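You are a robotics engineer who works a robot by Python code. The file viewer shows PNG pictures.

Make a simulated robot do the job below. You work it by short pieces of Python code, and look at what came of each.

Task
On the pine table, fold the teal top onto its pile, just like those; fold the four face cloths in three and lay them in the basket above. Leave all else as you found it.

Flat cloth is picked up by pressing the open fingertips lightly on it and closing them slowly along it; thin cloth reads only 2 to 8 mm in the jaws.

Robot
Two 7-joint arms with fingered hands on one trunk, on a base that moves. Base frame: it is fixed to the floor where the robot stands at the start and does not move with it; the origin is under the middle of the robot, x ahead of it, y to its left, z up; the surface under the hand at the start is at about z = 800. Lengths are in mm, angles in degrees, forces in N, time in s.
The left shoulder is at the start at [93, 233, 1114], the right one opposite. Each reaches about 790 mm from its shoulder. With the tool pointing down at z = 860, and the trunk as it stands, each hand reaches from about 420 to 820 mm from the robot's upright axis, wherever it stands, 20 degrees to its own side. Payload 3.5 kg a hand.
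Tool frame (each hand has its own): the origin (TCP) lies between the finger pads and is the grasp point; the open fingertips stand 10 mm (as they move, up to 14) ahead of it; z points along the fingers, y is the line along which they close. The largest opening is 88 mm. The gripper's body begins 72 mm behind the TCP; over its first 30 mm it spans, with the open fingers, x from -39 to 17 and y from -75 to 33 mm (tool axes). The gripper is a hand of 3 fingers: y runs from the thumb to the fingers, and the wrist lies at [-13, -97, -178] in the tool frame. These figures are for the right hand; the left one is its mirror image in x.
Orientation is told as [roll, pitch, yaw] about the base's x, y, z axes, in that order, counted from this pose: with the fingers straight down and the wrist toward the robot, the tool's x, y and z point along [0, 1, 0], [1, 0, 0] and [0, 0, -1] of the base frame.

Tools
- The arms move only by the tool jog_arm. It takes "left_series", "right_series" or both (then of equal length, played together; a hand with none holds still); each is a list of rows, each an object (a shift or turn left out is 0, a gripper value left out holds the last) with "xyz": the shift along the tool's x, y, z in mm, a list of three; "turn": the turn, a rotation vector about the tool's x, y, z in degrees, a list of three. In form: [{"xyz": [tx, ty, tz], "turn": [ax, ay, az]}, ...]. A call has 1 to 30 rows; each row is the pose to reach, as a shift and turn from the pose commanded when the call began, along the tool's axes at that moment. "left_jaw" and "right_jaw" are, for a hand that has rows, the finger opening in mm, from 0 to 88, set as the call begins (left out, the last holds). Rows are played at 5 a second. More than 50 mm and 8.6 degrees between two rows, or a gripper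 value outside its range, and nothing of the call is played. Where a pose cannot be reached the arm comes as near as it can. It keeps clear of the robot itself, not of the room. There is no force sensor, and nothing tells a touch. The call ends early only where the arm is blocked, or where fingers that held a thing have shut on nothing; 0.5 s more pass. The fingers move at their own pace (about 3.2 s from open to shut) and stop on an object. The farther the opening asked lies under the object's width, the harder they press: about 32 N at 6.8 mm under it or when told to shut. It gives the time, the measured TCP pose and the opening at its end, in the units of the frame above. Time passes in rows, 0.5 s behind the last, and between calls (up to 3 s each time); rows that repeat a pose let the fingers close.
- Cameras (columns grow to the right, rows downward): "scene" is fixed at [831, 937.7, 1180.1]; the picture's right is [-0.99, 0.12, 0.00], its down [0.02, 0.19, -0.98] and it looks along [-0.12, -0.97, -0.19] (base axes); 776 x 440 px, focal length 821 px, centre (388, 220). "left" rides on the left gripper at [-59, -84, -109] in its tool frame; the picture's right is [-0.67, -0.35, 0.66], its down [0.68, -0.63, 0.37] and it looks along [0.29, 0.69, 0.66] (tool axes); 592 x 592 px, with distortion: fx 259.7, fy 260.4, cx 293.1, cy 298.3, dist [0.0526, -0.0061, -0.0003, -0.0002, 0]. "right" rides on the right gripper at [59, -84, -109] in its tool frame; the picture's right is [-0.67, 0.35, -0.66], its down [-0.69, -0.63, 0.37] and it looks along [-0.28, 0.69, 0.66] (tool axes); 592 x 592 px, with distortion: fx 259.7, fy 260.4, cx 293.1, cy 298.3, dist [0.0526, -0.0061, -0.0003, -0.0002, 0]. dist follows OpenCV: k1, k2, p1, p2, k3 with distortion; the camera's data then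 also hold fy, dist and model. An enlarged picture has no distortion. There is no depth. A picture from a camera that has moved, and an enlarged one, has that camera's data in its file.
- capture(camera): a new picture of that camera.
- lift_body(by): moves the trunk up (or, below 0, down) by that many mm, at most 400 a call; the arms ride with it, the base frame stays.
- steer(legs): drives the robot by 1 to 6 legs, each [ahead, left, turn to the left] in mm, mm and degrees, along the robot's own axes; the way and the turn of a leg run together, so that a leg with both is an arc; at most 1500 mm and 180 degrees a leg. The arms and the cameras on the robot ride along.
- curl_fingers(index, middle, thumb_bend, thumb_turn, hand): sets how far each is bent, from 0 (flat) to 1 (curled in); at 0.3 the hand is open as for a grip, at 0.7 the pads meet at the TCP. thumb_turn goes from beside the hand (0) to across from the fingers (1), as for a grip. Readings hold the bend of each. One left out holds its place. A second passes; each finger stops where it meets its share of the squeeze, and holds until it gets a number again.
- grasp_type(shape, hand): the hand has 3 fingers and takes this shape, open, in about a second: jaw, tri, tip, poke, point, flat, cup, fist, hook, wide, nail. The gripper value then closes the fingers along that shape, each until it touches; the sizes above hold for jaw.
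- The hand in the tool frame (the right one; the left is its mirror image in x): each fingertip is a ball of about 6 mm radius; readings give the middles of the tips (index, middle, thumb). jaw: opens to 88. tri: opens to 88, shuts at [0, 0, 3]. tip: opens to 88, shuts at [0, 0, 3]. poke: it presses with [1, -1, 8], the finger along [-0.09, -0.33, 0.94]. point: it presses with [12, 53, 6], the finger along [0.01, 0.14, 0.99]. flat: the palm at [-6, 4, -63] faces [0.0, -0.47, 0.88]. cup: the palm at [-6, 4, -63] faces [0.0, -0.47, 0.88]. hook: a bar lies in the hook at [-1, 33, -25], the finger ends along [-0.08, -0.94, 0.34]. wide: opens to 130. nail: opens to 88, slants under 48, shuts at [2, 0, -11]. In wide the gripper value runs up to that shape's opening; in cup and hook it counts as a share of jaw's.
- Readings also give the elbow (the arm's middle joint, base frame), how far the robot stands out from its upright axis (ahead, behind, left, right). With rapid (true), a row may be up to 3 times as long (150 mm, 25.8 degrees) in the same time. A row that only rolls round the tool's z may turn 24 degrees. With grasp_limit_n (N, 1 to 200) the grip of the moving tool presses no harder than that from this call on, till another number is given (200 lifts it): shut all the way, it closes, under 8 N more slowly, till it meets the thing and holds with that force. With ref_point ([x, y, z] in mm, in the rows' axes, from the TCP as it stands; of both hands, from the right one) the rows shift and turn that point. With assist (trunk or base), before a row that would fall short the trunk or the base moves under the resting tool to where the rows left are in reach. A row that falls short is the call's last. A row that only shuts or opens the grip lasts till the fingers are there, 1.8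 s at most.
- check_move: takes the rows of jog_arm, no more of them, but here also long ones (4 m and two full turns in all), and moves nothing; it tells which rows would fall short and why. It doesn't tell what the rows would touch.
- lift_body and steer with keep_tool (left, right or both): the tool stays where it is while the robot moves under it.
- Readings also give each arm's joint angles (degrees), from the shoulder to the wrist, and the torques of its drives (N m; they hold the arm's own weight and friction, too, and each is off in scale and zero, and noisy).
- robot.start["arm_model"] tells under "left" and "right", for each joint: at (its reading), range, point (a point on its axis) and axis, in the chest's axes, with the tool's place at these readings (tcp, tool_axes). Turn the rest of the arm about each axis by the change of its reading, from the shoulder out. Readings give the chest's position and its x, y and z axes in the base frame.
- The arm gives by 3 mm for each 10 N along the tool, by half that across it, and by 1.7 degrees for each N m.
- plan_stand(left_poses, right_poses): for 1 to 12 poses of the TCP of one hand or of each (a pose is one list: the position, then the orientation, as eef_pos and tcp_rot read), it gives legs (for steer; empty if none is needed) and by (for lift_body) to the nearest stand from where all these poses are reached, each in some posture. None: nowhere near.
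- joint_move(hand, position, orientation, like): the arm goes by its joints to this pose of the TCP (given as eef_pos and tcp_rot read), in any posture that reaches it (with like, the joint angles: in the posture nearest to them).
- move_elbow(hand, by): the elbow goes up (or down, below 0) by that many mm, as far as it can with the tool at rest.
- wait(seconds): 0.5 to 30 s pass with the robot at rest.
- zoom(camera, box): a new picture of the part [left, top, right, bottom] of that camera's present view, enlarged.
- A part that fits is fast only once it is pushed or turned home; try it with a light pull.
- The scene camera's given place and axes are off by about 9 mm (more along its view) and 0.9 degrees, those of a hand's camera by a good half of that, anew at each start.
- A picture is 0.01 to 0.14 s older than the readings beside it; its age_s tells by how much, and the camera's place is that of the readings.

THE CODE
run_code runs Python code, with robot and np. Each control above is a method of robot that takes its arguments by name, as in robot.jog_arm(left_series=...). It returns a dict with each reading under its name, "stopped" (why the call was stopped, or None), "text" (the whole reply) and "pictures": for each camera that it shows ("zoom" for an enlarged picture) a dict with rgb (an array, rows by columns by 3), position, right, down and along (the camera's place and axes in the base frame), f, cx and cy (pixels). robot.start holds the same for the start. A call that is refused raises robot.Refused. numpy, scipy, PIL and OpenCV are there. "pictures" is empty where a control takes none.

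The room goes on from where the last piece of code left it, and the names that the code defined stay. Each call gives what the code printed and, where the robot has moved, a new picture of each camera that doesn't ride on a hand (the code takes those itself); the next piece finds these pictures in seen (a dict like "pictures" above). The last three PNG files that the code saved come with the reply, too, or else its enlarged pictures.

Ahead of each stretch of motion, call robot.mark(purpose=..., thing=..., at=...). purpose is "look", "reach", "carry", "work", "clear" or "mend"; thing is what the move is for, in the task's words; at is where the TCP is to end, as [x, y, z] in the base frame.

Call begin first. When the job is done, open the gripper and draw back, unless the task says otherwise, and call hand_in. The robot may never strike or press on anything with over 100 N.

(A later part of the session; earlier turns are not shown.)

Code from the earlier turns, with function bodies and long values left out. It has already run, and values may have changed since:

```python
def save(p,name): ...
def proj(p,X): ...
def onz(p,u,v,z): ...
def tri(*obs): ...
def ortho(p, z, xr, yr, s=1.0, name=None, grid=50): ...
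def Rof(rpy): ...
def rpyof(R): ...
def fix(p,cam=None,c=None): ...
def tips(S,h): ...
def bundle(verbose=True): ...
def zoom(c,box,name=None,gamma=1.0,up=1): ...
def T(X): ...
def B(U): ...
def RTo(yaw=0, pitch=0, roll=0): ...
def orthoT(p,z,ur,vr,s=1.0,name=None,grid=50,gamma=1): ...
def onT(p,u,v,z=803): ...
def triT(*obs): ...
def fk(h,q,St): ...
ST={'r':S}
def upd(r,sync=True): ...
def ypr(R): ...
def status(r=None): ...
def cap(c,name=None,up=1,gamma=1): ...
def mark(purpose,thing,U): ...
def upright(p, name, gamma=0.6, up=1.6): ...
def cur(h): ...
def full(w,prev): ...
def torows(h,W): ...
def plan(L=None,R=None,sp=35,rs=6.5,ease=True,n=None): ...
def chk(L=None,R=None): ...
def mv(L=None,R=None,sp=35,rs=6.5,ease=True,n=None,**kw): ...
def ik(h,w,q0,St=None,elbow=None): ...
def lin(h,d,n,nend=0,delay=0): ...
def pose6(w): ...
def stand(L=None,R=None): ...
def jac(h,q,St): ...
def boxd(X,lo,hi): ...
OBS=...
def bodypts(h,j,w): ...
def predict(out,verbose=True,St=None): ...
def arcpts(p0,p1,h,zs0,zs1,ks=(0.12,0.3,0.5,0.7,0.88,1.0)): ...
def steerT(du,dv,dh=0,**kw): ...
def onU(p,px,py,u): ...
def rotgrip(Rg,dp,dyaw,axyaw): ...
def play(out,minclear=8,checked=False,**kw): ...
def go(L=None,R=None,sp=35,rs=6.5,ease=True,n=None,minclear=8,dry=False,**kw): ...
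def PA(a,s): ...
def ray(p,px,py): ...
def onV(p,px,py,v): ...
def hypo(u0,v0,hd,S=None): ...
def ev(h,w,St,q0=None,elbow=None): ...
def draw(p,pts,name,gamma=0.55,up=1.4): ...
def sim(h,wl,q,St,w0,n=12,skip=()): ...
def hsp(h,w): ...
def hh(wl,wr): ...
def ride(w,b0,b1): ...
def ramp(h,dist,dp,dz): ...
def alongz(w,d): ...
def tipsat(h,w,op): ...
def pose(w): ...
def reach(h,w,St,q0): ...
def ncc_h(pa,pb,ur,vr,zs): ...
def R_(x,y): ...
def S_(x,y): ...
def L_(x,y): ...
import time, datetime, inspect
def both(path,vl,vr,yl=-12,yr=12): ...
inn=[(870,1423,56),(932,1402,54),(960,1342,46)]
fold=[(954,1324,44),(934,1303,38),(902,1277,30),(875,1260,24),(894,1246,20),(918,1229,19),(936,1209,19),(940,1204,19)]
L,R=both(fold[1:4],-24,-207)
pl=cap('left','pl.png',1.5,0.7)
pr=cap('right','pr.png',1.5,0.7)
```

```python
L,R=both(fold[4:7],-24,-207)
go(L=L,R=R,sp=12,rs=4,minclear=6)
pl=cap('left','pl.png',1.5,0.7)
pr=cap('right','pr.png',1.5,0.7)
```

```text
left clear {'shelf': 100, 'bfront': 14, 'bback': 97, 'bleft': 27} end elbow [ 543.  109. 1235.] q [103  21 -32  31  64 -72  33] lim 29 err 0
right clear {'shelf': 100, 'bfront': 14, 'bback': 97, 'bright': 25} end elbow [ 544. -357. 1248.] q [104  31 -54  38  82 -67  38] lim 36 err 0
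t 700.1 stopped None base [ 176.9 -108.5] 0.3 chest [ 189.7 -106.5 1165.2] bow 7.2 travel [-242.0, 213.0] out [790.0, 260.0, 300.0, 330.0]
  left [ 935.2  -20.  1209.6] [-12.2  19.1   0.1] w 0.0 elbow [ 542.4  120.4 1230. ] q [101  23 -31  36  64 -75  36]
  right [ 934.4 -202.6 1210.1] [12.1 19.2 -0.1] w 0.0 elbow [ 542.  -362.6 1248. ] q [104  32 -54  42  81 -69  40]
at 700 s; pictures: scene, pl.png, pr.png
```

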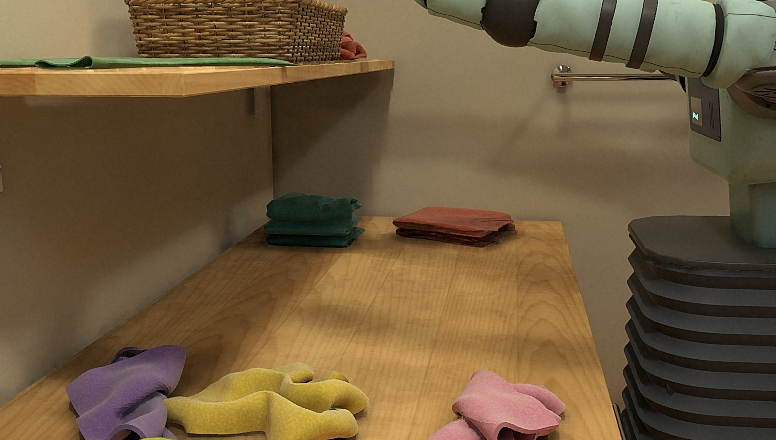

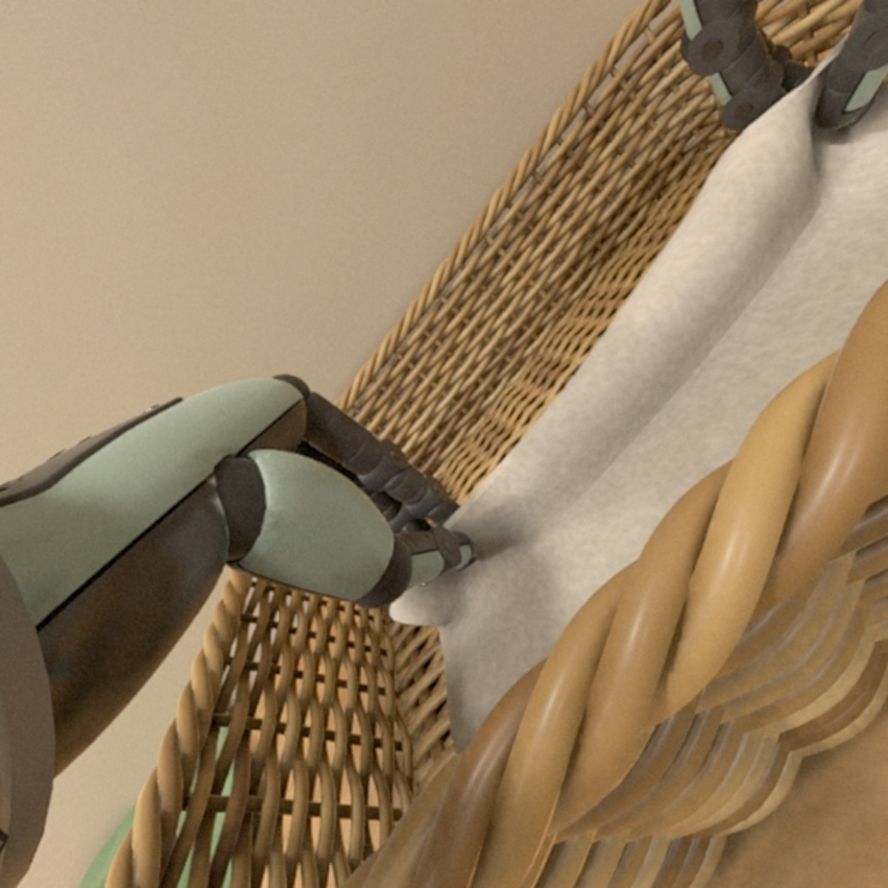

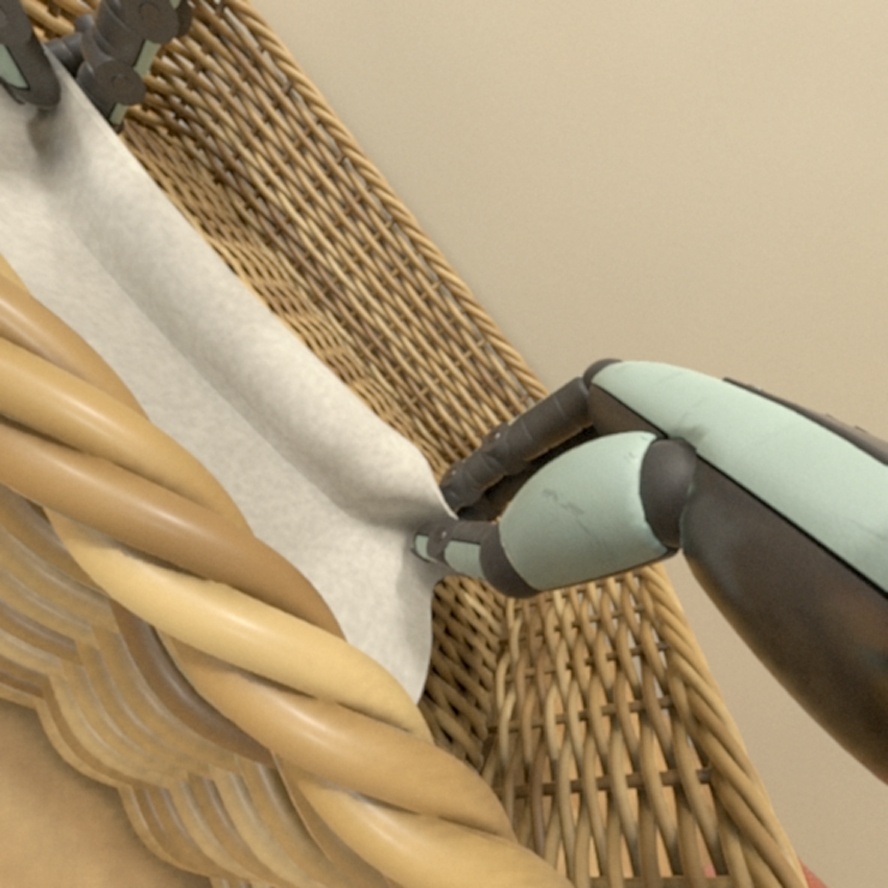

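```python
for w in [(944,1205,19),(947,1206,20),(950,1207,21),(946,1202,17)]:
    L,R=both([w],-24,-207)
    try: go(L=L,R=R,sp=8,rs=4,minclear=0,dry=True)
    except Exception as e: print(w,e)
```

```text
left clear {'shelf': 96, 'back': 112, 'bfront': 10, 'bback': 88, 'bleft': 24} end elbow [ 540.   94. 1246.] q [106  19 -32  23  63 -68  28] lim 20 err 0
right clear {'shelf': 96, 'back': 112, 'bfront': 10, 'bback': 88, 'bright': 22} end elbow [ 545. -344. 1248.] q [105  29 -53  33  81 -66  34] lim 30 err 0
left clear {'shelf': 96, 'back': 110, 'bfront': 9, 'bback': 86, 'bleft': 23} end elbow [ 540.   94. 1246.] q [106  19 -32  22  63 -66  28] lim 20 err 0
right clear {'shelf': 96, 'back': 110, 'bfront': 9, 'bback': 86, 'bright': 21} end elbow [ 545. -344. 1248.] q [105  29 -53  33  81 -64  33] lim 30 err 0
left clear {'shelf': 96, 'back': 109, 'bfront': 8, 'bback': 85, 'bleft': 22} end elbow [ 540.   93. 1245.] q [106  19 -32  22  62 -64  27] lim 20 err 0
right clear {'shelf': 96, 'back': 109, 'bfront': 8, 'bback': 85, 'bright': 20} end elbow [ 546. -344. 1247.] q [105  29 -53  32  80 -63  33] lim 30 err 0
left clear {'shelf': 94, 'back': 108, 'bfront': 10, 'bback': 83, 'bleft': 24} end elbow [ 526.   59. 1276.] q [108  18 -32  18  65 -67  26] lim 15 err 5
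right clear {'shelf': 94, 'back': 108, 'bfront': 10, 'bback': 83, 'bright': 22} end elbow [ 543. -321. 1256.] q [107  25 -52  23  84 -66  28] lim 21 err 0
at 700 s; pictures: scene
```

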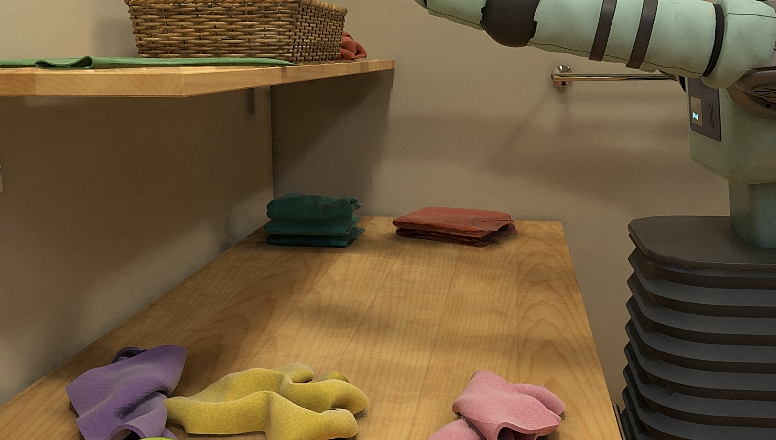

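```python
L,R=both([(945,1205,19)],-24,-207)
go(L=L,R=R,sp=6,rs=4,minclear=6,quiet=True)
mark('clear','grey face cloth in the basket',[903,-113,1335])
play({'left':lin('left',[0,0,0,0,0],1,3),'right':lin('right',[0,0,0,0,0],1,3)},lj=36,rj=36,minclear=6,quiet=True)
L,R=both([(940,1250,25),(924,1300,28),(903,1335,26)],-24,-207)
go(L=L,R=R,sp=20,rs=4,minclear=6)
pl=cap('left','pl.png',1.5,0.8)
pr=cap('right','pr.png',1.5,0.8)
```

```text
left clear {'shelf': 96, 'back': 111, 'bfront': 10, 'bback': 87, 'bleft': 24} end elbow [ 539.   90. 1249.] q [106  18 -32  21  64 -67  27] lim 18 err 0
right clear {'shelf': 96, 'back': 111, 'bfront': 10, 'bback': 87, 'bright': 22} end elbow [ 545. -342. 1249.] q [105  28 -53  32  82 -65  33] lim 29 err 0
left clear {'shelf': 107, 'back': 114, 'bfront': 20, 'bback': 94, 'bleft': 31} end elbow [ 530.  118. 1286.] q [111  25 -29  36  65 -80  38] lim 24 err 0
right clear {'shelf': 107, 'back': 114, 'bfront': 20, 'bback': 94, 'bright': 30} end elbow [ 527. -366. 1301.] q [113  36 -51  42  83 -74  42] lim 32 err 0
t 705.8 stopped None base [ 176.9 -108.5] 0.3 chest [ 188.8 -106.5 1165.8] bow 7.1 travel [-242.0, 213.0] out [760.0, 260.0, 310.0, 340.0]
  left [ 900.4  -18.9 1335.8] [-12.   26.4  -0.1] w 37.1 elbow [ 531.1  127.7 1279. ] q [109  27 -28  41  65 -83  40]
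  right [ 901.4 -202.4 1336.6] [11.9 26.  -0.1] w 35.4 elbow [ 523.7 -367.6 1305. ] q [114  36 -52  44  83 -75  43]
at 706 s; pictures: scene, pl.png, pr.png
```

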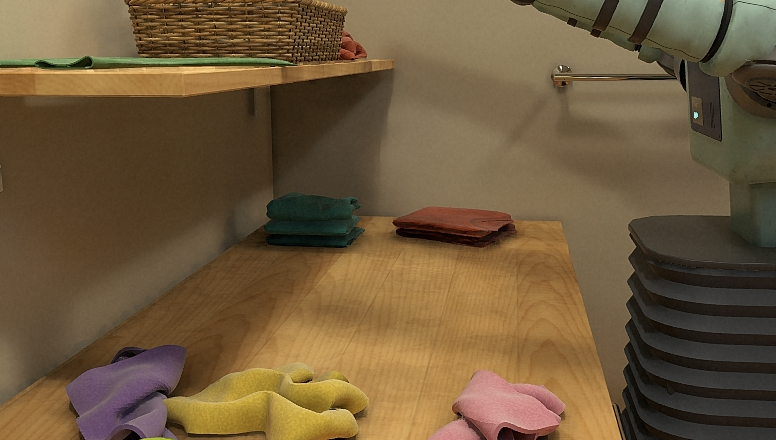

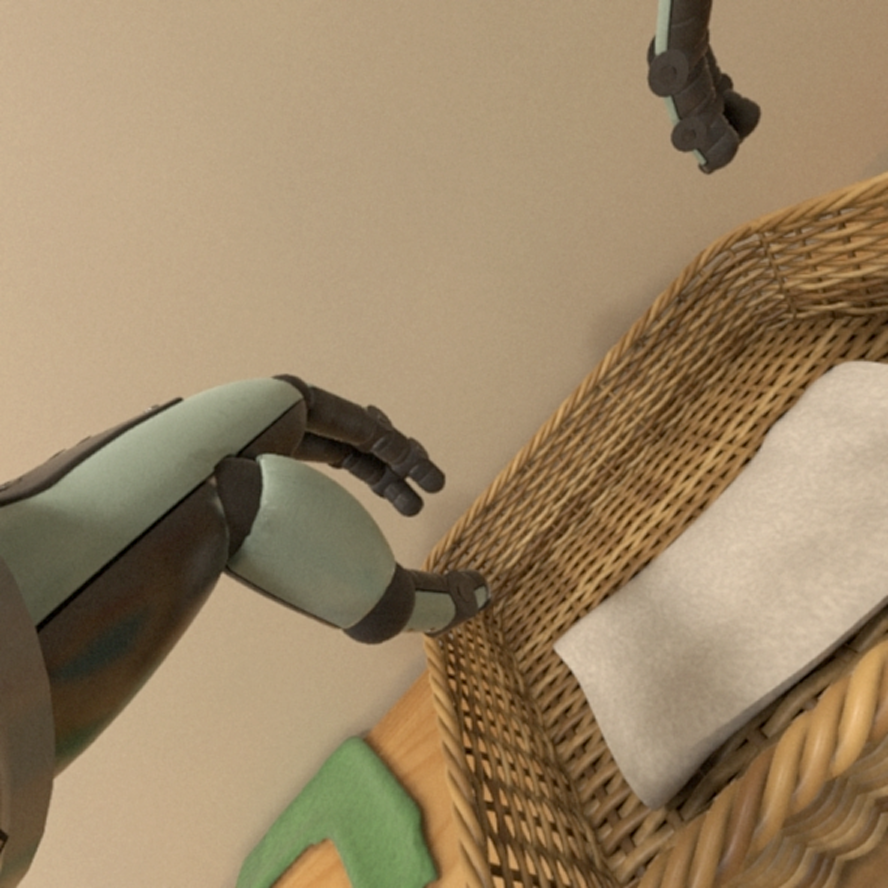

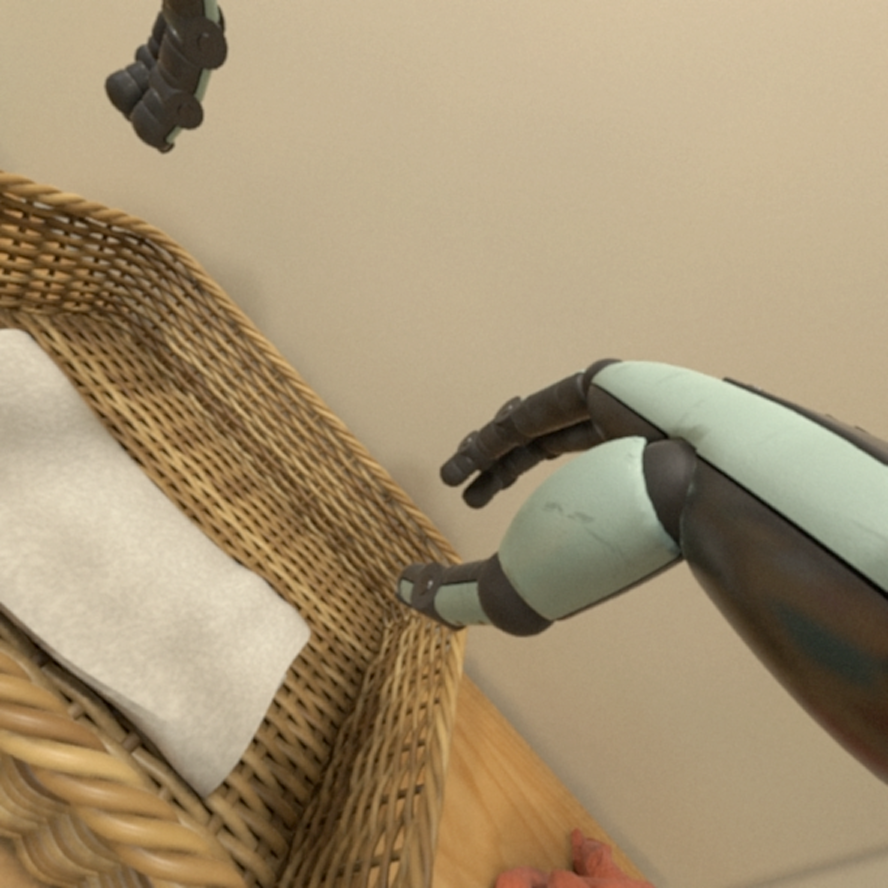

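```python
print('far left',triT((pl,556/1.5,646/1.5),(pr,15/1.5,329/1.5)))
print('far right',triT((pl,855/1.5,362/1.5),(pr,309/1.5,630/1.5)))
for z in (1180,1188):
    print(z,[onT(pl,x/1.5,y/1.5,z).round(0) for x,y in [(556,646),(650,805)]],[onT(pr,x/1.5,y/1.5,z).round(0) for x,y in [(309,630),(208,795)]])
orthoT(pl,1184,(830,1080),(-300,70),2.0,'o1.png')
orthoT(pr,1184,(830,1080),(-300,70),2.0,'o2.png')
zs=zoom('scene',[100,0,380,110],'zs.png',gamma=0.7,up=1.3)
```

```text
far left (array([ 958.3,   10.9, 1197.4]), [0.4, 0.4])
far right (array([ 953.3, -220. , 1196.3]), [3.1, 3.1])
1180 [array([ 976.,   17., 1180.]), array([ 883.,   18., 1180.])] [array([ 973., -225., 1180.]), array([ 881., -230., 1180.])]
1188 [array([ 968.,   14., 1188.]), array([ 879.,   16., 1188.])] [array([ 966., -223., 1188.]), array([ 877., -228., 1188.])]
at 706 s; pictures: o1.png, o2.png, zs.png
```

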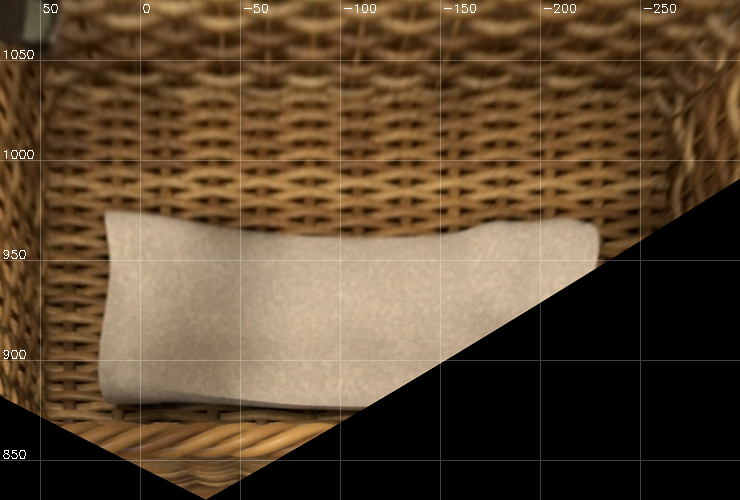

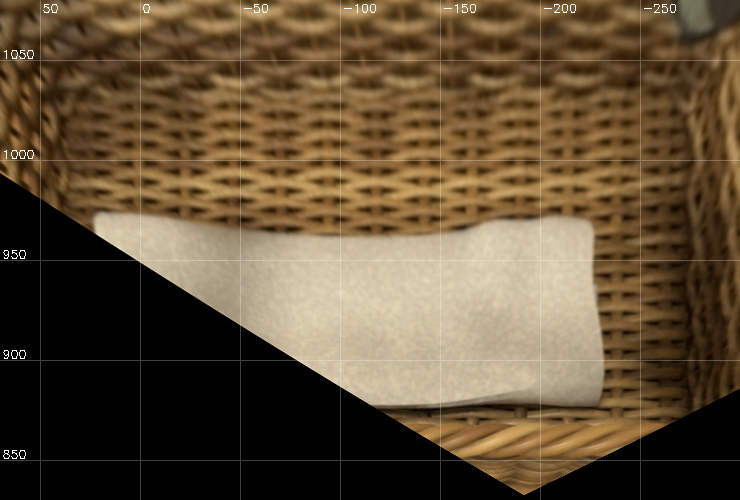

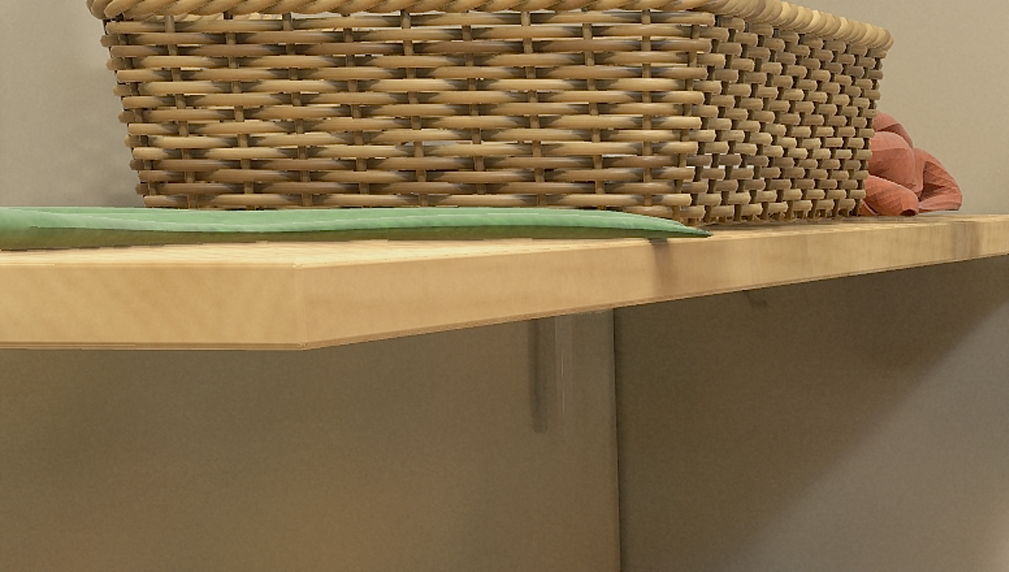

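```python
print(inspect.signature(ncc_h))
import cv2
def orth(p,z,ur,vr,s):
    U,V=np.meshgrid(np.arange(ur[1],ur[0],-1/s),np.arange(vr[1],vr[0],-1/s),indexing='ij')
    return U,V
try:
    for v in (-60,-90,-110,-130,-150):
        print(v,[ncc_h(pl,pr,u,v) for u in (900,920,945)])
except Exception as e: print('ERR',e)
```

```text
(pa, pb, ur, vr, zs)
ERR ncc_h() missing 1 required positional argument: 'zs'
at 706 s; pictures: none, as the robot has not moved
```

```python
for ur,vr in [((900,940),(-120,-80)),((900,940),(-140,-100)),((925,950),(-150,-60)),((950,975),(-150,-60)),((985,1020),(-150,-70)),((930,960),(-70,-20))]:
    r=ncc_h(pl,pr,ur,vr,np.arange(1160,1215,1.0))
    print(ur,vr,r)
```

```text
(900, 940) (-120, -80) [-0.1 -0.1 -0.1 -0.  -0.   0.   0.   0.1  0.1  0.1  0.1  0.1  0.1  0.1
  0.1  0.1  0.1  0.1  0.1  0.1  0.2  0.4  0.5  0.6  0.6  0.6  0.5  0.4
  0.3  0.2  0.2  0.2  0.2  0.2  0.2  0.2  0.2  0.2  0.2  0.2  0.3  0.3
  0.2  0.2  0.2  0.2  0.2  0.3  0.5  0.7  0.8  0.8  0.8  0.7  0.7]
(900, 940) (-140, -100) [0.1 0.1 0.1 0.1 0.1 0.1 0.1 0.1 0.1 0.2 0.2 0.2 0.2 0.2 0.2 0.2 0.2 0.2
 0.2 0.2 0.3 0.4 0.5 0.6 0.6 0.6 0.5 0.4 0.3 0.2 0.2 0.2 0.2 0.2 0.2 0.2
 0.2 0.2 0.2 0.2 0.2 0.2 0.2 0.2 0.3 0.3 0.3 0.3 0.6 0.8 0.9 0.9 0.8 0.7
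 0.7]
(925, 950) (-150, -60) [0.3 0.3 0.2 0.3 0.3 0.3 0.2 0.2 0.2 0.2 0.2 0.1 0.1 0.2 0.2 0.2 0.2 0.2
 0.2 0.2 0.3 0.5 0.6 0.7 0.7 0.7 0.5 0.4 0.3 0.3 0.3 0.3 0.3 0.3 0.4 0.4
 0.5 0.6 0.8 0.9 0.9 0.8 0.8 0.7 0.7 0.6 0.5 0.4 0.4 0.3 0.3 0.2 0.2 0.2
 0.2]
(950, 975) (-150, -60) [ 0.1  0.2  0.2  0.2  0.3  0.3  0.3  0.3  0.4  0.5  0.8  0.9  0.9  0.9
  0.9  0.9  0.9  0.9  0.8  0.8  0.7  0.7  0.7  0.7  0.6  0.6  0.6  0.6
  0.6  0.5  0.5  0.5  0.5  0.4  0.3  0.2  0.1 -0.1 -0.3 -0.4 -0.4 -0.4
 -0.5 -0.5 -0.5 -0.4 -0.4 -0.4 -0.4 -0.4 -0.4 -0.5 -0.5 -0.5 -0.5]
(985, 1020) (-150, -70) [ 0.8  0.9  0.9  0.9  1.   1.   1.   0.9  0.9  0.9  0.8  0.8  0.7  0.7
  0.6  0.6  0.5  0.5  0.5  0.4  0.4  0.3  0.3  0.3  0.2  0.2  0.1  0.1
  0.1  0.   0.  -0.1 -0.1 -0.2 -0.2 -0.2 -0.3 -0.3 -0.3 -0.4 -0.4 -0.5
 -0.5 -0.5 -0.5 -0.5 -0.5 -0.5 -0.5 -0.5 -0.5 -0.5 -0.5 -0.5 -0.5]
(930, 960) (-70, -20) [ 0.1  0.1  0.1  0.1  0.1  0.1  0.1  0.1  0.   0.   0.   0.   0.   0.
  0.   0.1  0.1  0.1  0.1  0.1  0.2  0.2  0.2  0.2  0.2  0.2  0.2  0.2
  0.2  0.3  0.4  0.5  0.6  0.6  0.5  0.5  0.5  0.5  0.5  0.4  0.3  0.2
  0.2  0.2  0.1  0.   0.   0.1  0.  -0.1 -0.1 -0.1 -0.1 -0.2 -0.2]
at 706 s; pictures: none, as the robot has not moved
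```

```python
status()
zp=zoom('scene',[410,350,590,440],'zp.png',gamma=0.8,up=1.6)
zy=zoom('scene',[50,330,390,440],'zy.png',gamma=0.8,up=1.7)
```

```text
t 705.8 stopped None base [ 176.9 -108.5] 0.3 chest [ 188.8 -106.5 1165.8] bow 7.1 travel [-242.0, 213.0] out [760.0, 260.0, 310.0, 340.0]
  left [ 900.4  -18.9 1335.8] [-12.   26.4  -0.1] w 37.1 elbow [ 531.1  127.7 1279. ] q [109  27 -28  41  65 -83  40]
  right [ 901.4 -202.4 1336.6] [11.9 26.  -0.1] w 35.4 elbow [ 523.7 -367.6 1305. ] q [114  36 -52  44  83 -75  43]
at 706 s; pictures: zp.png, zy.png
```

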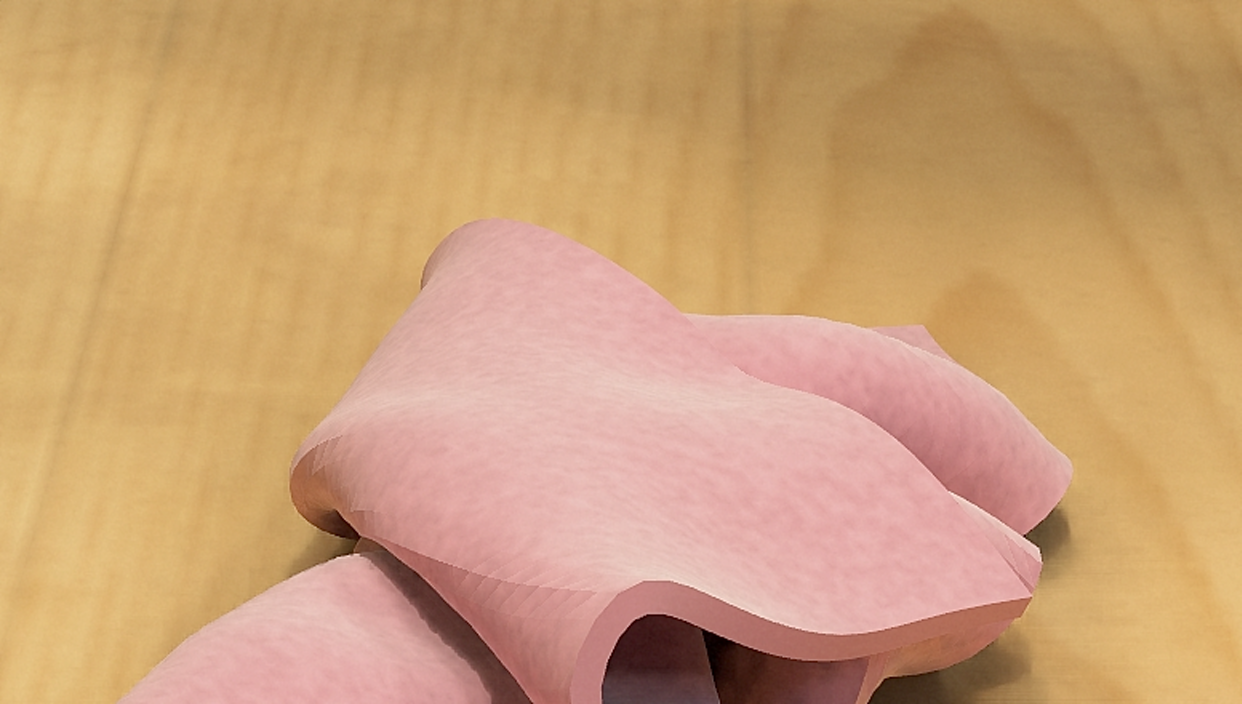

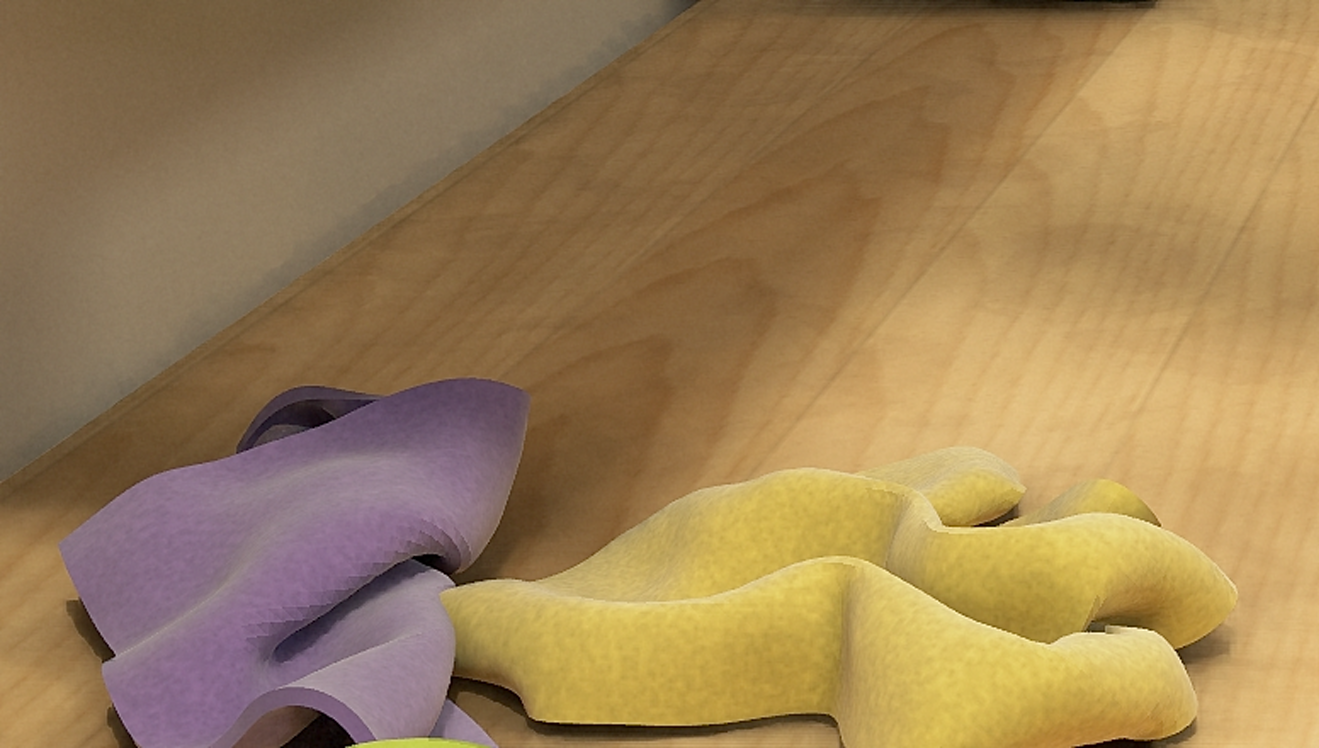

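```python
mark('reach','pink face cloth',[580,330,860])
L,R=both([(790,1310,25),(745,1200,18),(725,1040,8)],-24,-207)
go(L=L,R=R,sp=45)
steerT(-115,375,-0.3)
pl=cap('left','pl.png',1.5,0.8)
pr=cap('right','pr.png',1.5,0.8)
```

```text
left clear {'shelf': 55, 'bfront': 59, 'bleft': 88} end elbow [ 503.  241. 1063.] q [  65   36  -35  109   74 -114   85] lim 34 err 0
right clear {'rail': 71, 'shelf': 55, 'bfront': 59, 'bright': 86} end elbow [ 499. -509. 1183.] q [ 83  57 -64 113  77 -87  91] lim 30 err 0
t 708.7 stopped None base [ 176.9 -108.5] 0.3 chest [ 188.5 -106.6 1165.9] bow 7.1 travel [-242.0, 213.0] out [600.0, 260.0, 430.0, 470.0]
  left [ 722.5  -20.6 1040.1] [-11.8   8.3  -0.4] w 37.1 elbow [ 500.6  255.2 1078. ] q [  66   40  -38  111   75 -111   87]
  right [ 723.2 -204.  1040.4] [12.   7.9 -0.1] w 35.4 elbow [ 498.6 -508.  1190. ] q [ 85  58 -65 113  78 -87  93]
t 711.7 stopped None base [ 58.6 265.3] 0.6 chest [  69.8  266.  1165.9] bow 7.1 travel [-242.0, 212.0] out [600.0, 260.0, 430.0, 460.0]
  left [ 603.9  352.5 1040.4] [-11.9   8.2  -0.2] w 37.1 elbow [ 382.9  627.3 1078. ] q [  66   40  -38  111   75 -111   87]
  right [ 604.4  168.9 1040.7] [12.   8.  -0.1] w 35.4 elbow [ 381.  -135.9 1190. ] q [ 85  57 -65 113  78 -87  93]
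at 712 s; pictures: scene, pl.png, pr.png
```

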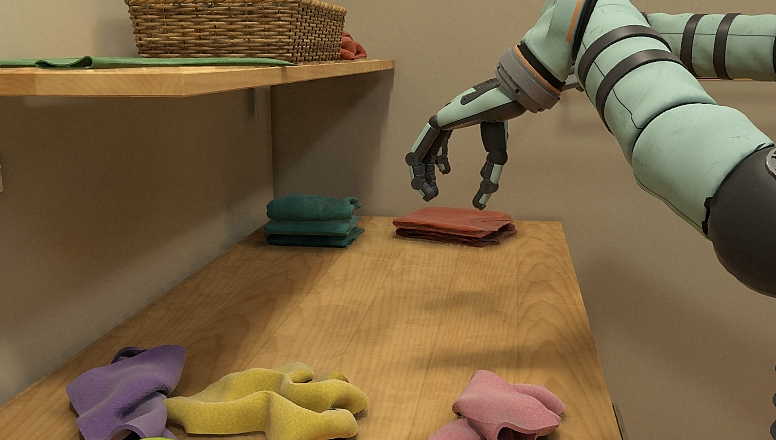

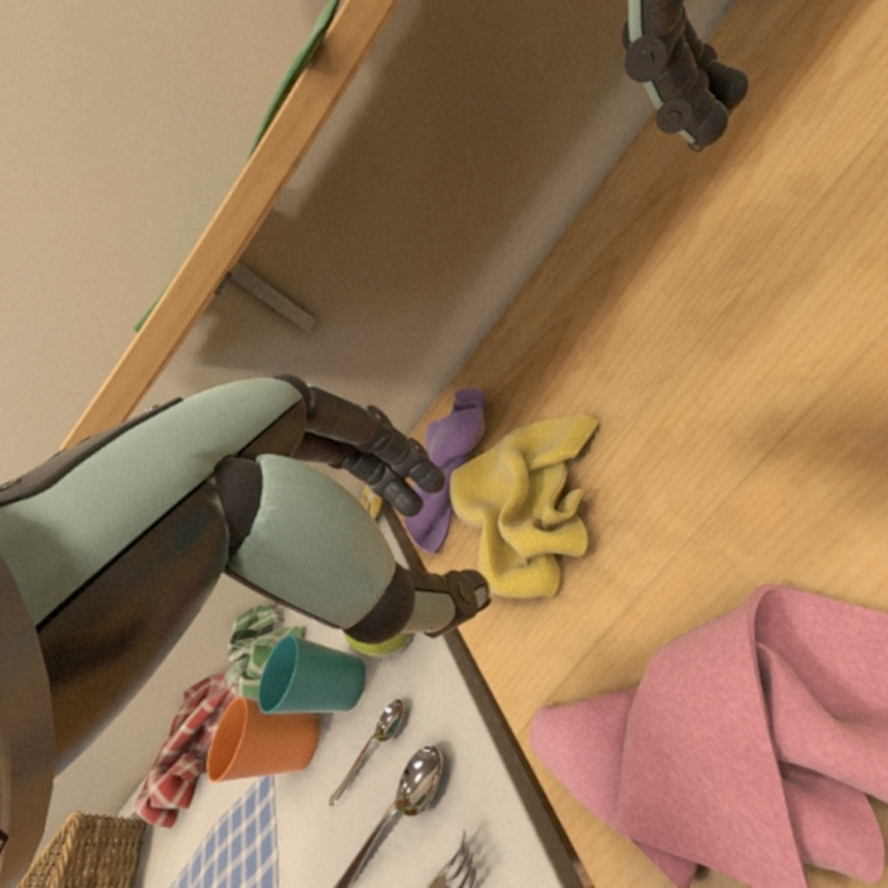

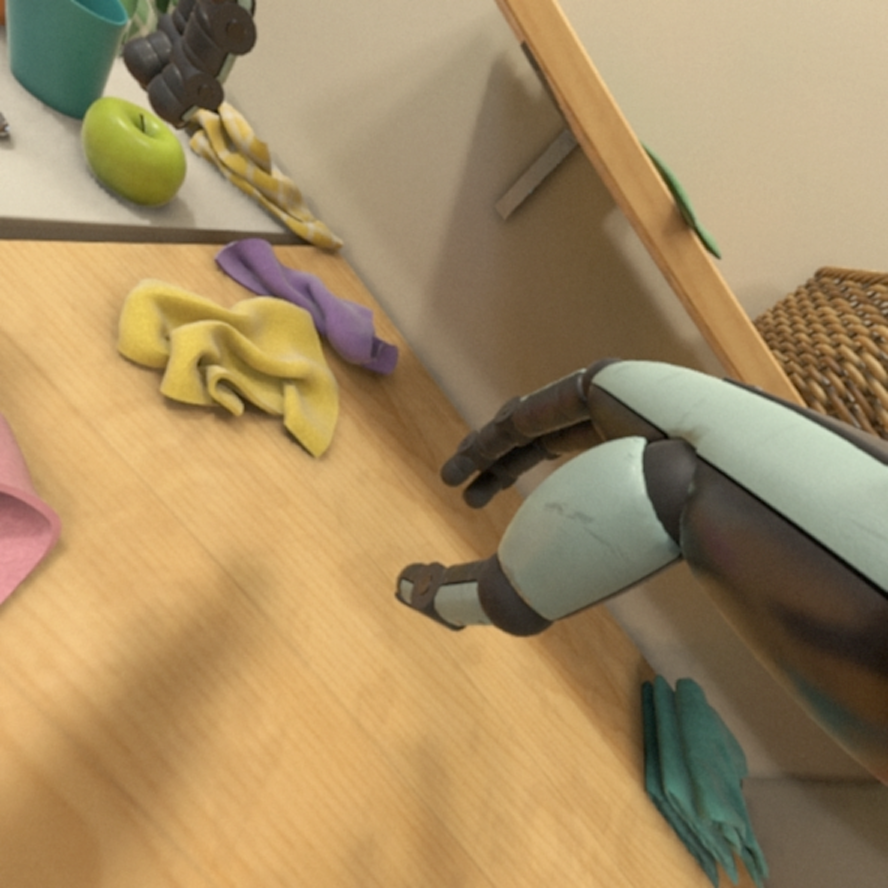

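```python
print('C2',[onT(zp,925/1.6,326/1.6,z).round(0) for z in (804,815)])
print('C1',[onT(zp,1035/1.6,597/1.6,z).round(0) for z in (820,835,850)])
print('fold',triT((zp,490/1.6,222/1.6),(pl,768/1.5,587/1.5)),triT((pr,60/1.5,530/1.5),(pl,768/1.5,587/1.5)))
orthoT(pl,830,(440,720),(200,520),2.5,'o1.png',gamma=0.8)
```

```text
C2 [array([505., 240., 804.]), array([506., 267., 815.])]
C1 [array([495., 374., 820.]), array([497., 406., 835.]), array([500., 438., 850.])]
fold (array([577. , 285.1, 836.2]), [1.7, 1.7]) (array([587.9, 282. , 803.7]), [0.1, 0.1])
at 712 s; pictures: o1.png
```

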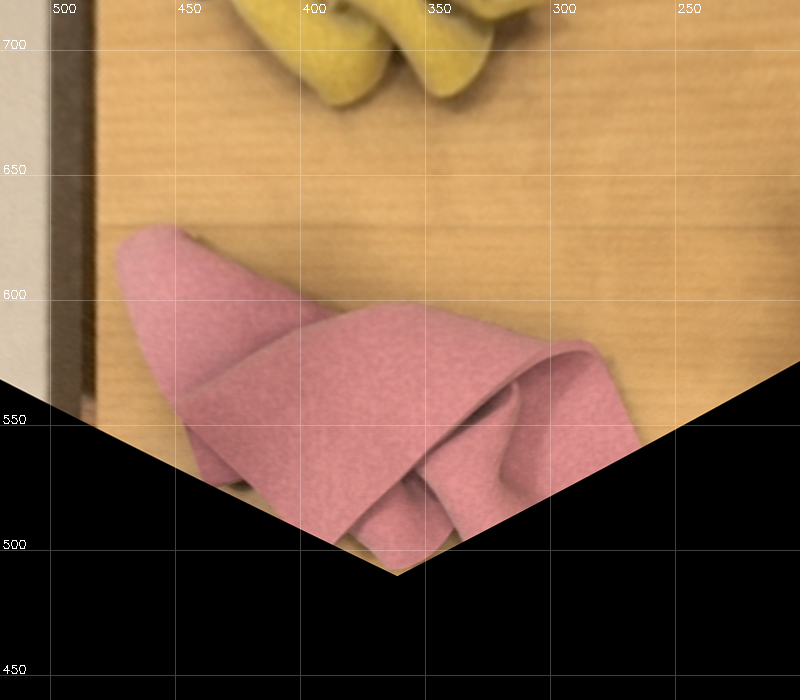

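```python
OBS['white']=([430,495,700],[1090,1500,805])
OBS['cups']=([680,560,800],[1000,800,920])
pinkbox=OBS.pop('pink')
for yaw in (-58,-45):
  print('yaw',yaw)
  try:
    go(L=[(560,440,990,-15,20,0),(470,470,915,-20,35,0)],R=[(560,215,960,-25,4,0),(518,255,880,yaw,0,0)],dry=True)
  except Exception as e: print('ERR',e)
  print(hh((470,470,915,-20,35,0),(518,255,880,yaw,0,0)),hh((470,470,915,-20,35,0),(518,255,810,yaw,0,0)),hh((505,395,835,-12,42,0),(518,255,810,yaw,0,0)))
```

```text
yaw -58
left clear {} end elbow [106. 751. 982.] q [  0  56 -22 140  10 -47  63] lim 4 err 0
right clear {} end elbow [ 430.   64. 1164.] q [  96   19  -94   90  114 -125  195] lim -22 err 0
right hand would fall short: row 12 (row 12: the arm would meet the robot's body; short by 8.0 mm and 3.0 degrees; another posture of the arm reaches the last pose; with assist the robot looks for a place from which the rows are in reach)
(91, 2, 17, 'shelf', 312) (79, 2, 16, 'shelf', 347) (30, 2, 17, 'shelf', 347)
yaw -45
left clear {} end elbow [106. 751. 982.] q [  0  56 -22 140  10 -47  63] lim 4 err 0
right clear {} end elbow [ 431.   44. 1152.] q [  92   22  -92   96  104 -124  185] lim -12 err 0
(83, 2, 17, 'shelf', 328) (77, 1, 17, 'shelf', 361) (17, 3, 17, 'shelf', 361)
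at 712 s; pictures: scene
```

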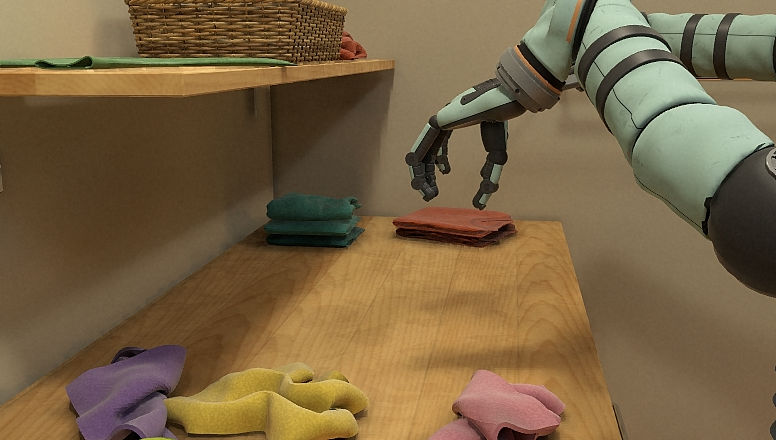

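```python
qL=np.array(ST['r']['left']['joints'] if 'left' in ST['r'] and isinstance(ST['r']['left'],dict) else [66,40,-38,111,75,-111,87],float) if False else np.array([66,40,-38,111,75,-111,87.])
qR=np.array([85,57,-65,113,78,-87,93.])
for (u0,v0,hd) in [(20,330,0),(0,400,0),(0,340,-10),(20,380,-12),(0,420,-15),(-30,330,0)]:
    St=hypo(u0,v0,hd,ST['r'])
    print('---',u0,v0,hd)
    a=sim('right',[(u0+520,v0-110,960,-25,4,0),(518,255,880,-55,0,0),(518,255,812,-55,0,0)],qR,St,(u0+546,v0-96,1040,12,8,0))
    b=sim('left',[(470,440,915,-20,35,0),(505,395,835,-12,42,0)],qL,St,(u0+546,v0+87,1040,-12,8,0))
    print(a);print(b)
```

```text
--- 20 330 0
right [518. 255. 812. -55.   0.   0.] {'table': 57} elbow [ 380.   71. 1098.] q [  81   25  -91   86   93 -119  179] lim -10 err 0
left [505. 395. 835. -12.  42.   0.] {'table': 56, 'white': 72} elbow [177. 696. 906.] q [ 23  31 -53 112 -26 -62  93] lim 9 err 0
(array([  81. ,   24.7,  -91. ,   85.8,   92.7, -119. ,  178.9]), array([518., 255., 812., -55.,   0.,   0.]))
(array([ 22.7,  30.7, -53.2, 111.5, -25.7, -62. ,  92.7]), array([505., 395., 835., -12.,  42.,   0.]))
--- 0 400 0
right [518. 255. 812. -55.   0.   0.] {'table': 57} elbow [ 348.   82. 1097.] q [  77   35  -88   90   86 -115  171] lim -1 err 0
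left [505. 395. 835. -12.  42.   0.] {'table': 56, 'white': 72} elbow [218. 715. 917.] q [ 36  23 -63 101 -21 -72 102] lim 17 err 0
(array([  77. ,   35.4,  -88.1,   90.1,   85.9, -114.8,  170.5]), array([518., 255., 812., -55.,   0.,   0.]))
(array([ 35.6,  22.9, -63. , 101.3, -21.3, -72.2, 101.8]), array([505., 395., 835., -12.,  42.,   0.]))
--- 0 340 -10
right [518. 255. 812. -55.   0.   0.] {'table': 57} elbow [ 315.   93. 1085.] q [  82   11  -88   68   85 -113  162] lim 5 err 0
left [505. 395. 835. -12.  42.   0.] {'table': 56, 'white': 72} elbow [201. 708. 915.] q [ 18  37 -49 115 -25 -68  99] lim 5 err 0
(array([  82. ,   11.1,  -87.6,   68.5,   84.9, -112.8,  162.2]), array([518., 255., 812., -55.,   0.,   0.]))
(array([ 18.1,  36.6, -48.6, 114.9, -25.2, -67.7,  98.7]), array([505., 395., 835., -12.,  42.,   0.]))
--- 20 380 -12
right [518. 255. 812. -55.   0.   0.] {'table': 57} elbow [ 323.   89. 1086.] q [  81   17  -88   78   84 -114  164] lim 3 err 0
left [505. 395. 835. -12.  42.   0.] {'table': 56, 'white': 72} elbow [257. 727. 919.] q [ 24  36 -58 116 -22 -82 107] lim 3 err 0
(array([  80.7,   17.2,  -88.2,   78.2,   84.1, -114. ,  164.4]), array([518., 255., 812., -55.,   0.,   0.]))
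(array([ 23.7,  35.9, -58.2, 115.7, -22.2, -81.6, 107.4]), array([505., 395., 835., -12.,  42.,   0.]))
--- 0 420 -15
right [518. 255. 812. -55.   0.   0.] {'table': 57} elbow [ 286.  112. 1082.] q [  80   17  -86   73   78 -108  154] lim 14 err 0
left [505. 395. 835. -12.  42.   0.] {'table': 56, 'white': 72} elbow [279. 731. 924.] q [ 30  33 -61 111 -18 -87 112] lim 5 err 0
(array([  79.6,   17.4,  -85.7,   72.8,   78.5, -108.4,  153.5]), array([518., 255., 812., -55.,   0.,   0.]))
(array([ 29.5,  33.4, -60.7, 110.8, -17.8, -87.1, 111.6]), array([505., 395., 835., -12.,  42.,   0.]))
--- -30 330 0
right [518. 255. 812. -55.   0.   0.] {'table': 57} elbow [ 328.   88. 1090.] q [  80   21  -87   72   87 -113  166] lim 1 err 0
left [505. 395. 835. -12.  42.   0.] {'table': 56, 'white': 72} elbow [147. 676. 906.] q [ 26  27 -47 103 -24 -54  87] lim 18 err 0
(array([  80.2,   21.2,  -87.1,   71.9,   87.2, -113.5,  165.6]), array([518., 255., 812., -55.,   0.,   0.]))
(array([ 26.2,  26.8, -47.5, 102.7, -24.3, -53.9,  87.4]), array([505., 395., 835., -12.,  42.,   0.]))
at 712 s; pictures: none, as the robot has not moved
```

```python
mark('reach','two corners of the pink face cloth',[515,325,830])
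steerT(-62,135,-10.6)
pl=cap('left','pl.png',1.5,0.8)
pr=cap('right','pr.png',1.5,0.8)
orthoT(pl,820,(440,660),(200,520),3,'o1.png',gamma=0.8)
```

```text
t 713.7 stopped None base [ 11.3 406.8] -10.1 chest [  20.6  403.9 1165.9] bow 7.1 travel [-242.0, 212.0] out [600.0, 260.0, 430.0, 460.0]
  left [ 561.6  390.3 1040.4] [-22.5   8.2  -0.2] w 37.1 elbow [ 395.   701.1 1077.9] q [  66   40  -38  111   75 -111   87]
  right [ 528.2  209.8 1040.8] [ 1.4  8.  -0.1] w 35.4 elbow [ 252.5  -48.5 1190. ] q [ 85  57 -65 113  78 -87  93]
at 714 s; pictures: scene, pl.png, pr.png, o1.png
```

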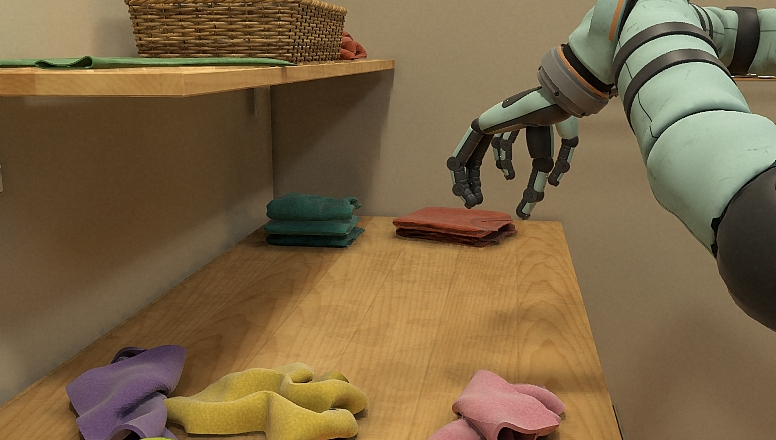

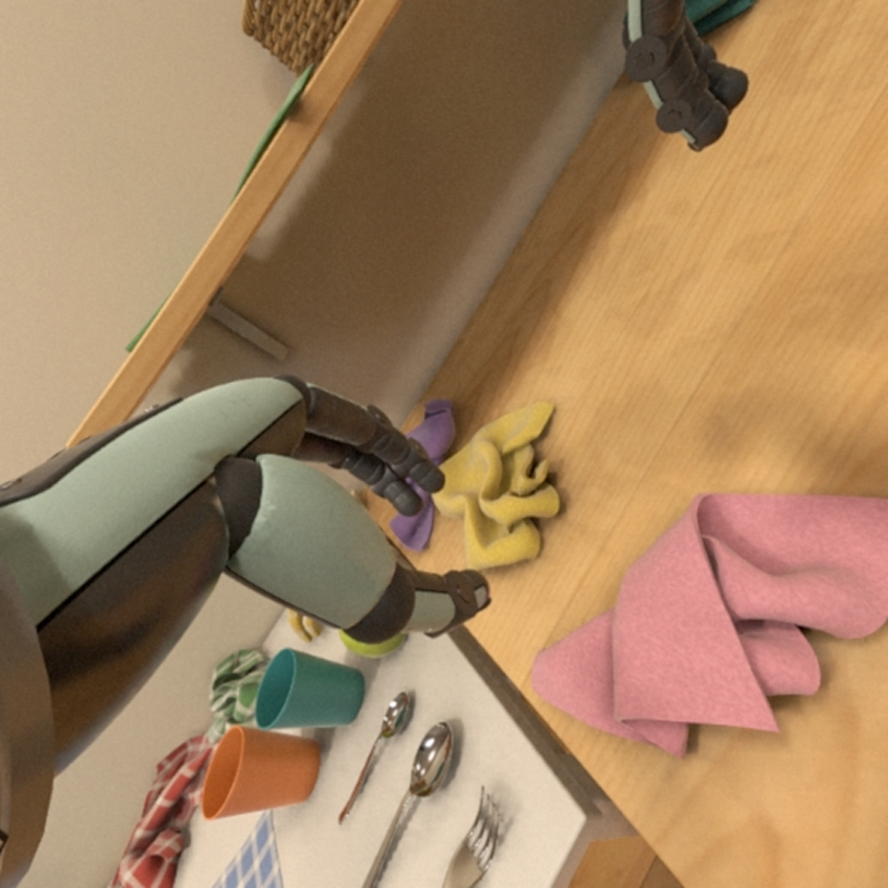

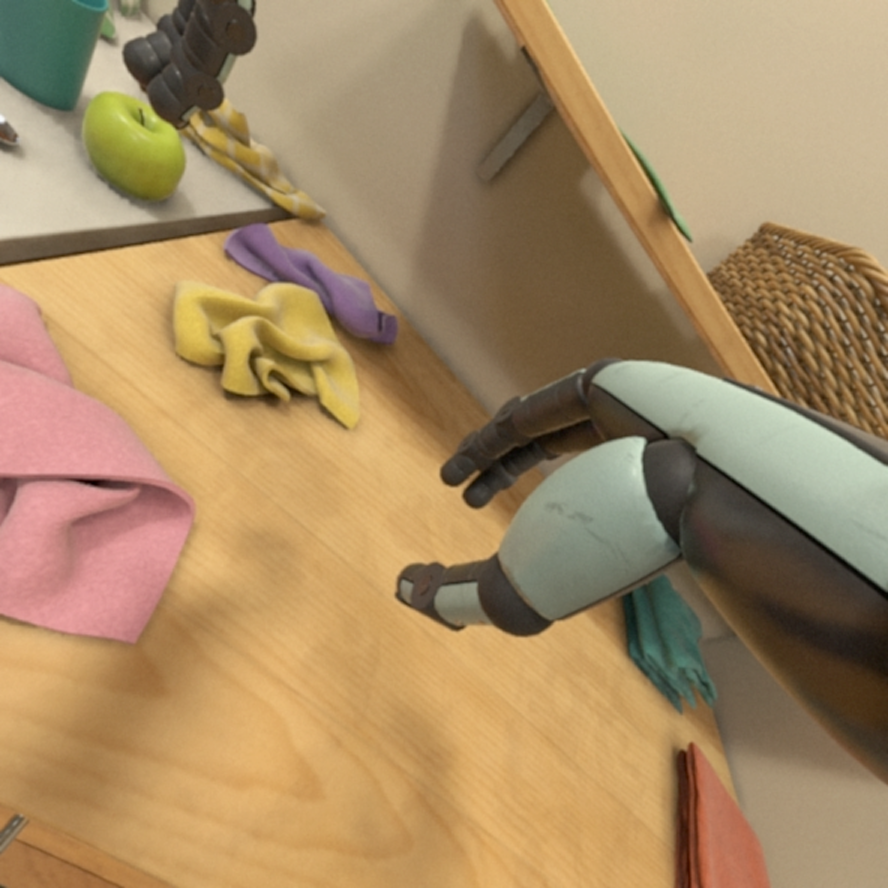

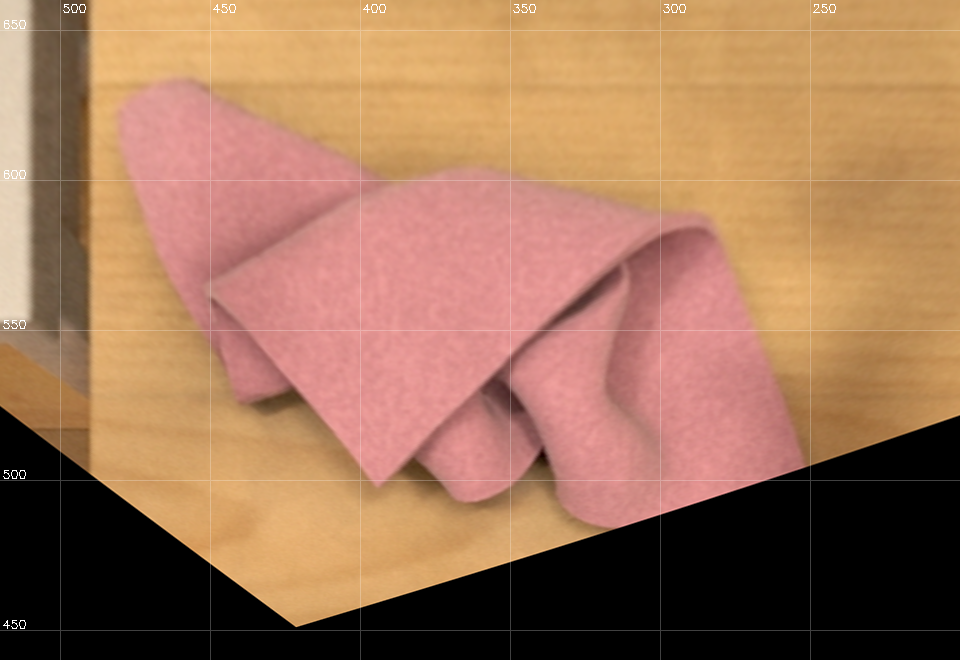

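```python
print('C1',triT((pl,779/1.5,732/1.5),(zp,1036/1.6,598/1.6)))
print('C2',triT((pr,136/1.5,642/1.5),(zp,925/1.6,326/1.6)))
print('top ridge end',triT((pl,618/1.5,718/1.5),(zp,645/1.6,583/1.6)))
print('fold',triT((pl,700/1.5,495/1.5),(pr,190/1.5,500/1.5)))
zr=zoom('right',[0,290,160,450],'zr.png',gamma=0.9,up=1.4)
zl=zoom('left',[390,370,570,530],'zl.png',gamma=0.9,up=1.4)
orthoT(pr,806,(450,620),(200,380),4,'o2.png',gamma=0.9,grid=20)
```

```text
C1 (array([496. , 393.9, 829.1]), [0.1, 0.1])
C2 (array([505.5, 243.8, 805.6]), [0.5, 0.5])
top ridge end (array([550.5, 442.4, 850.7]), [0.9, 0.9])
fold (array([583.1, 286.7, 827.5]), [0.1, 0.1])
at 714 s; pictures: zr.png, zl.png, o2.png
```

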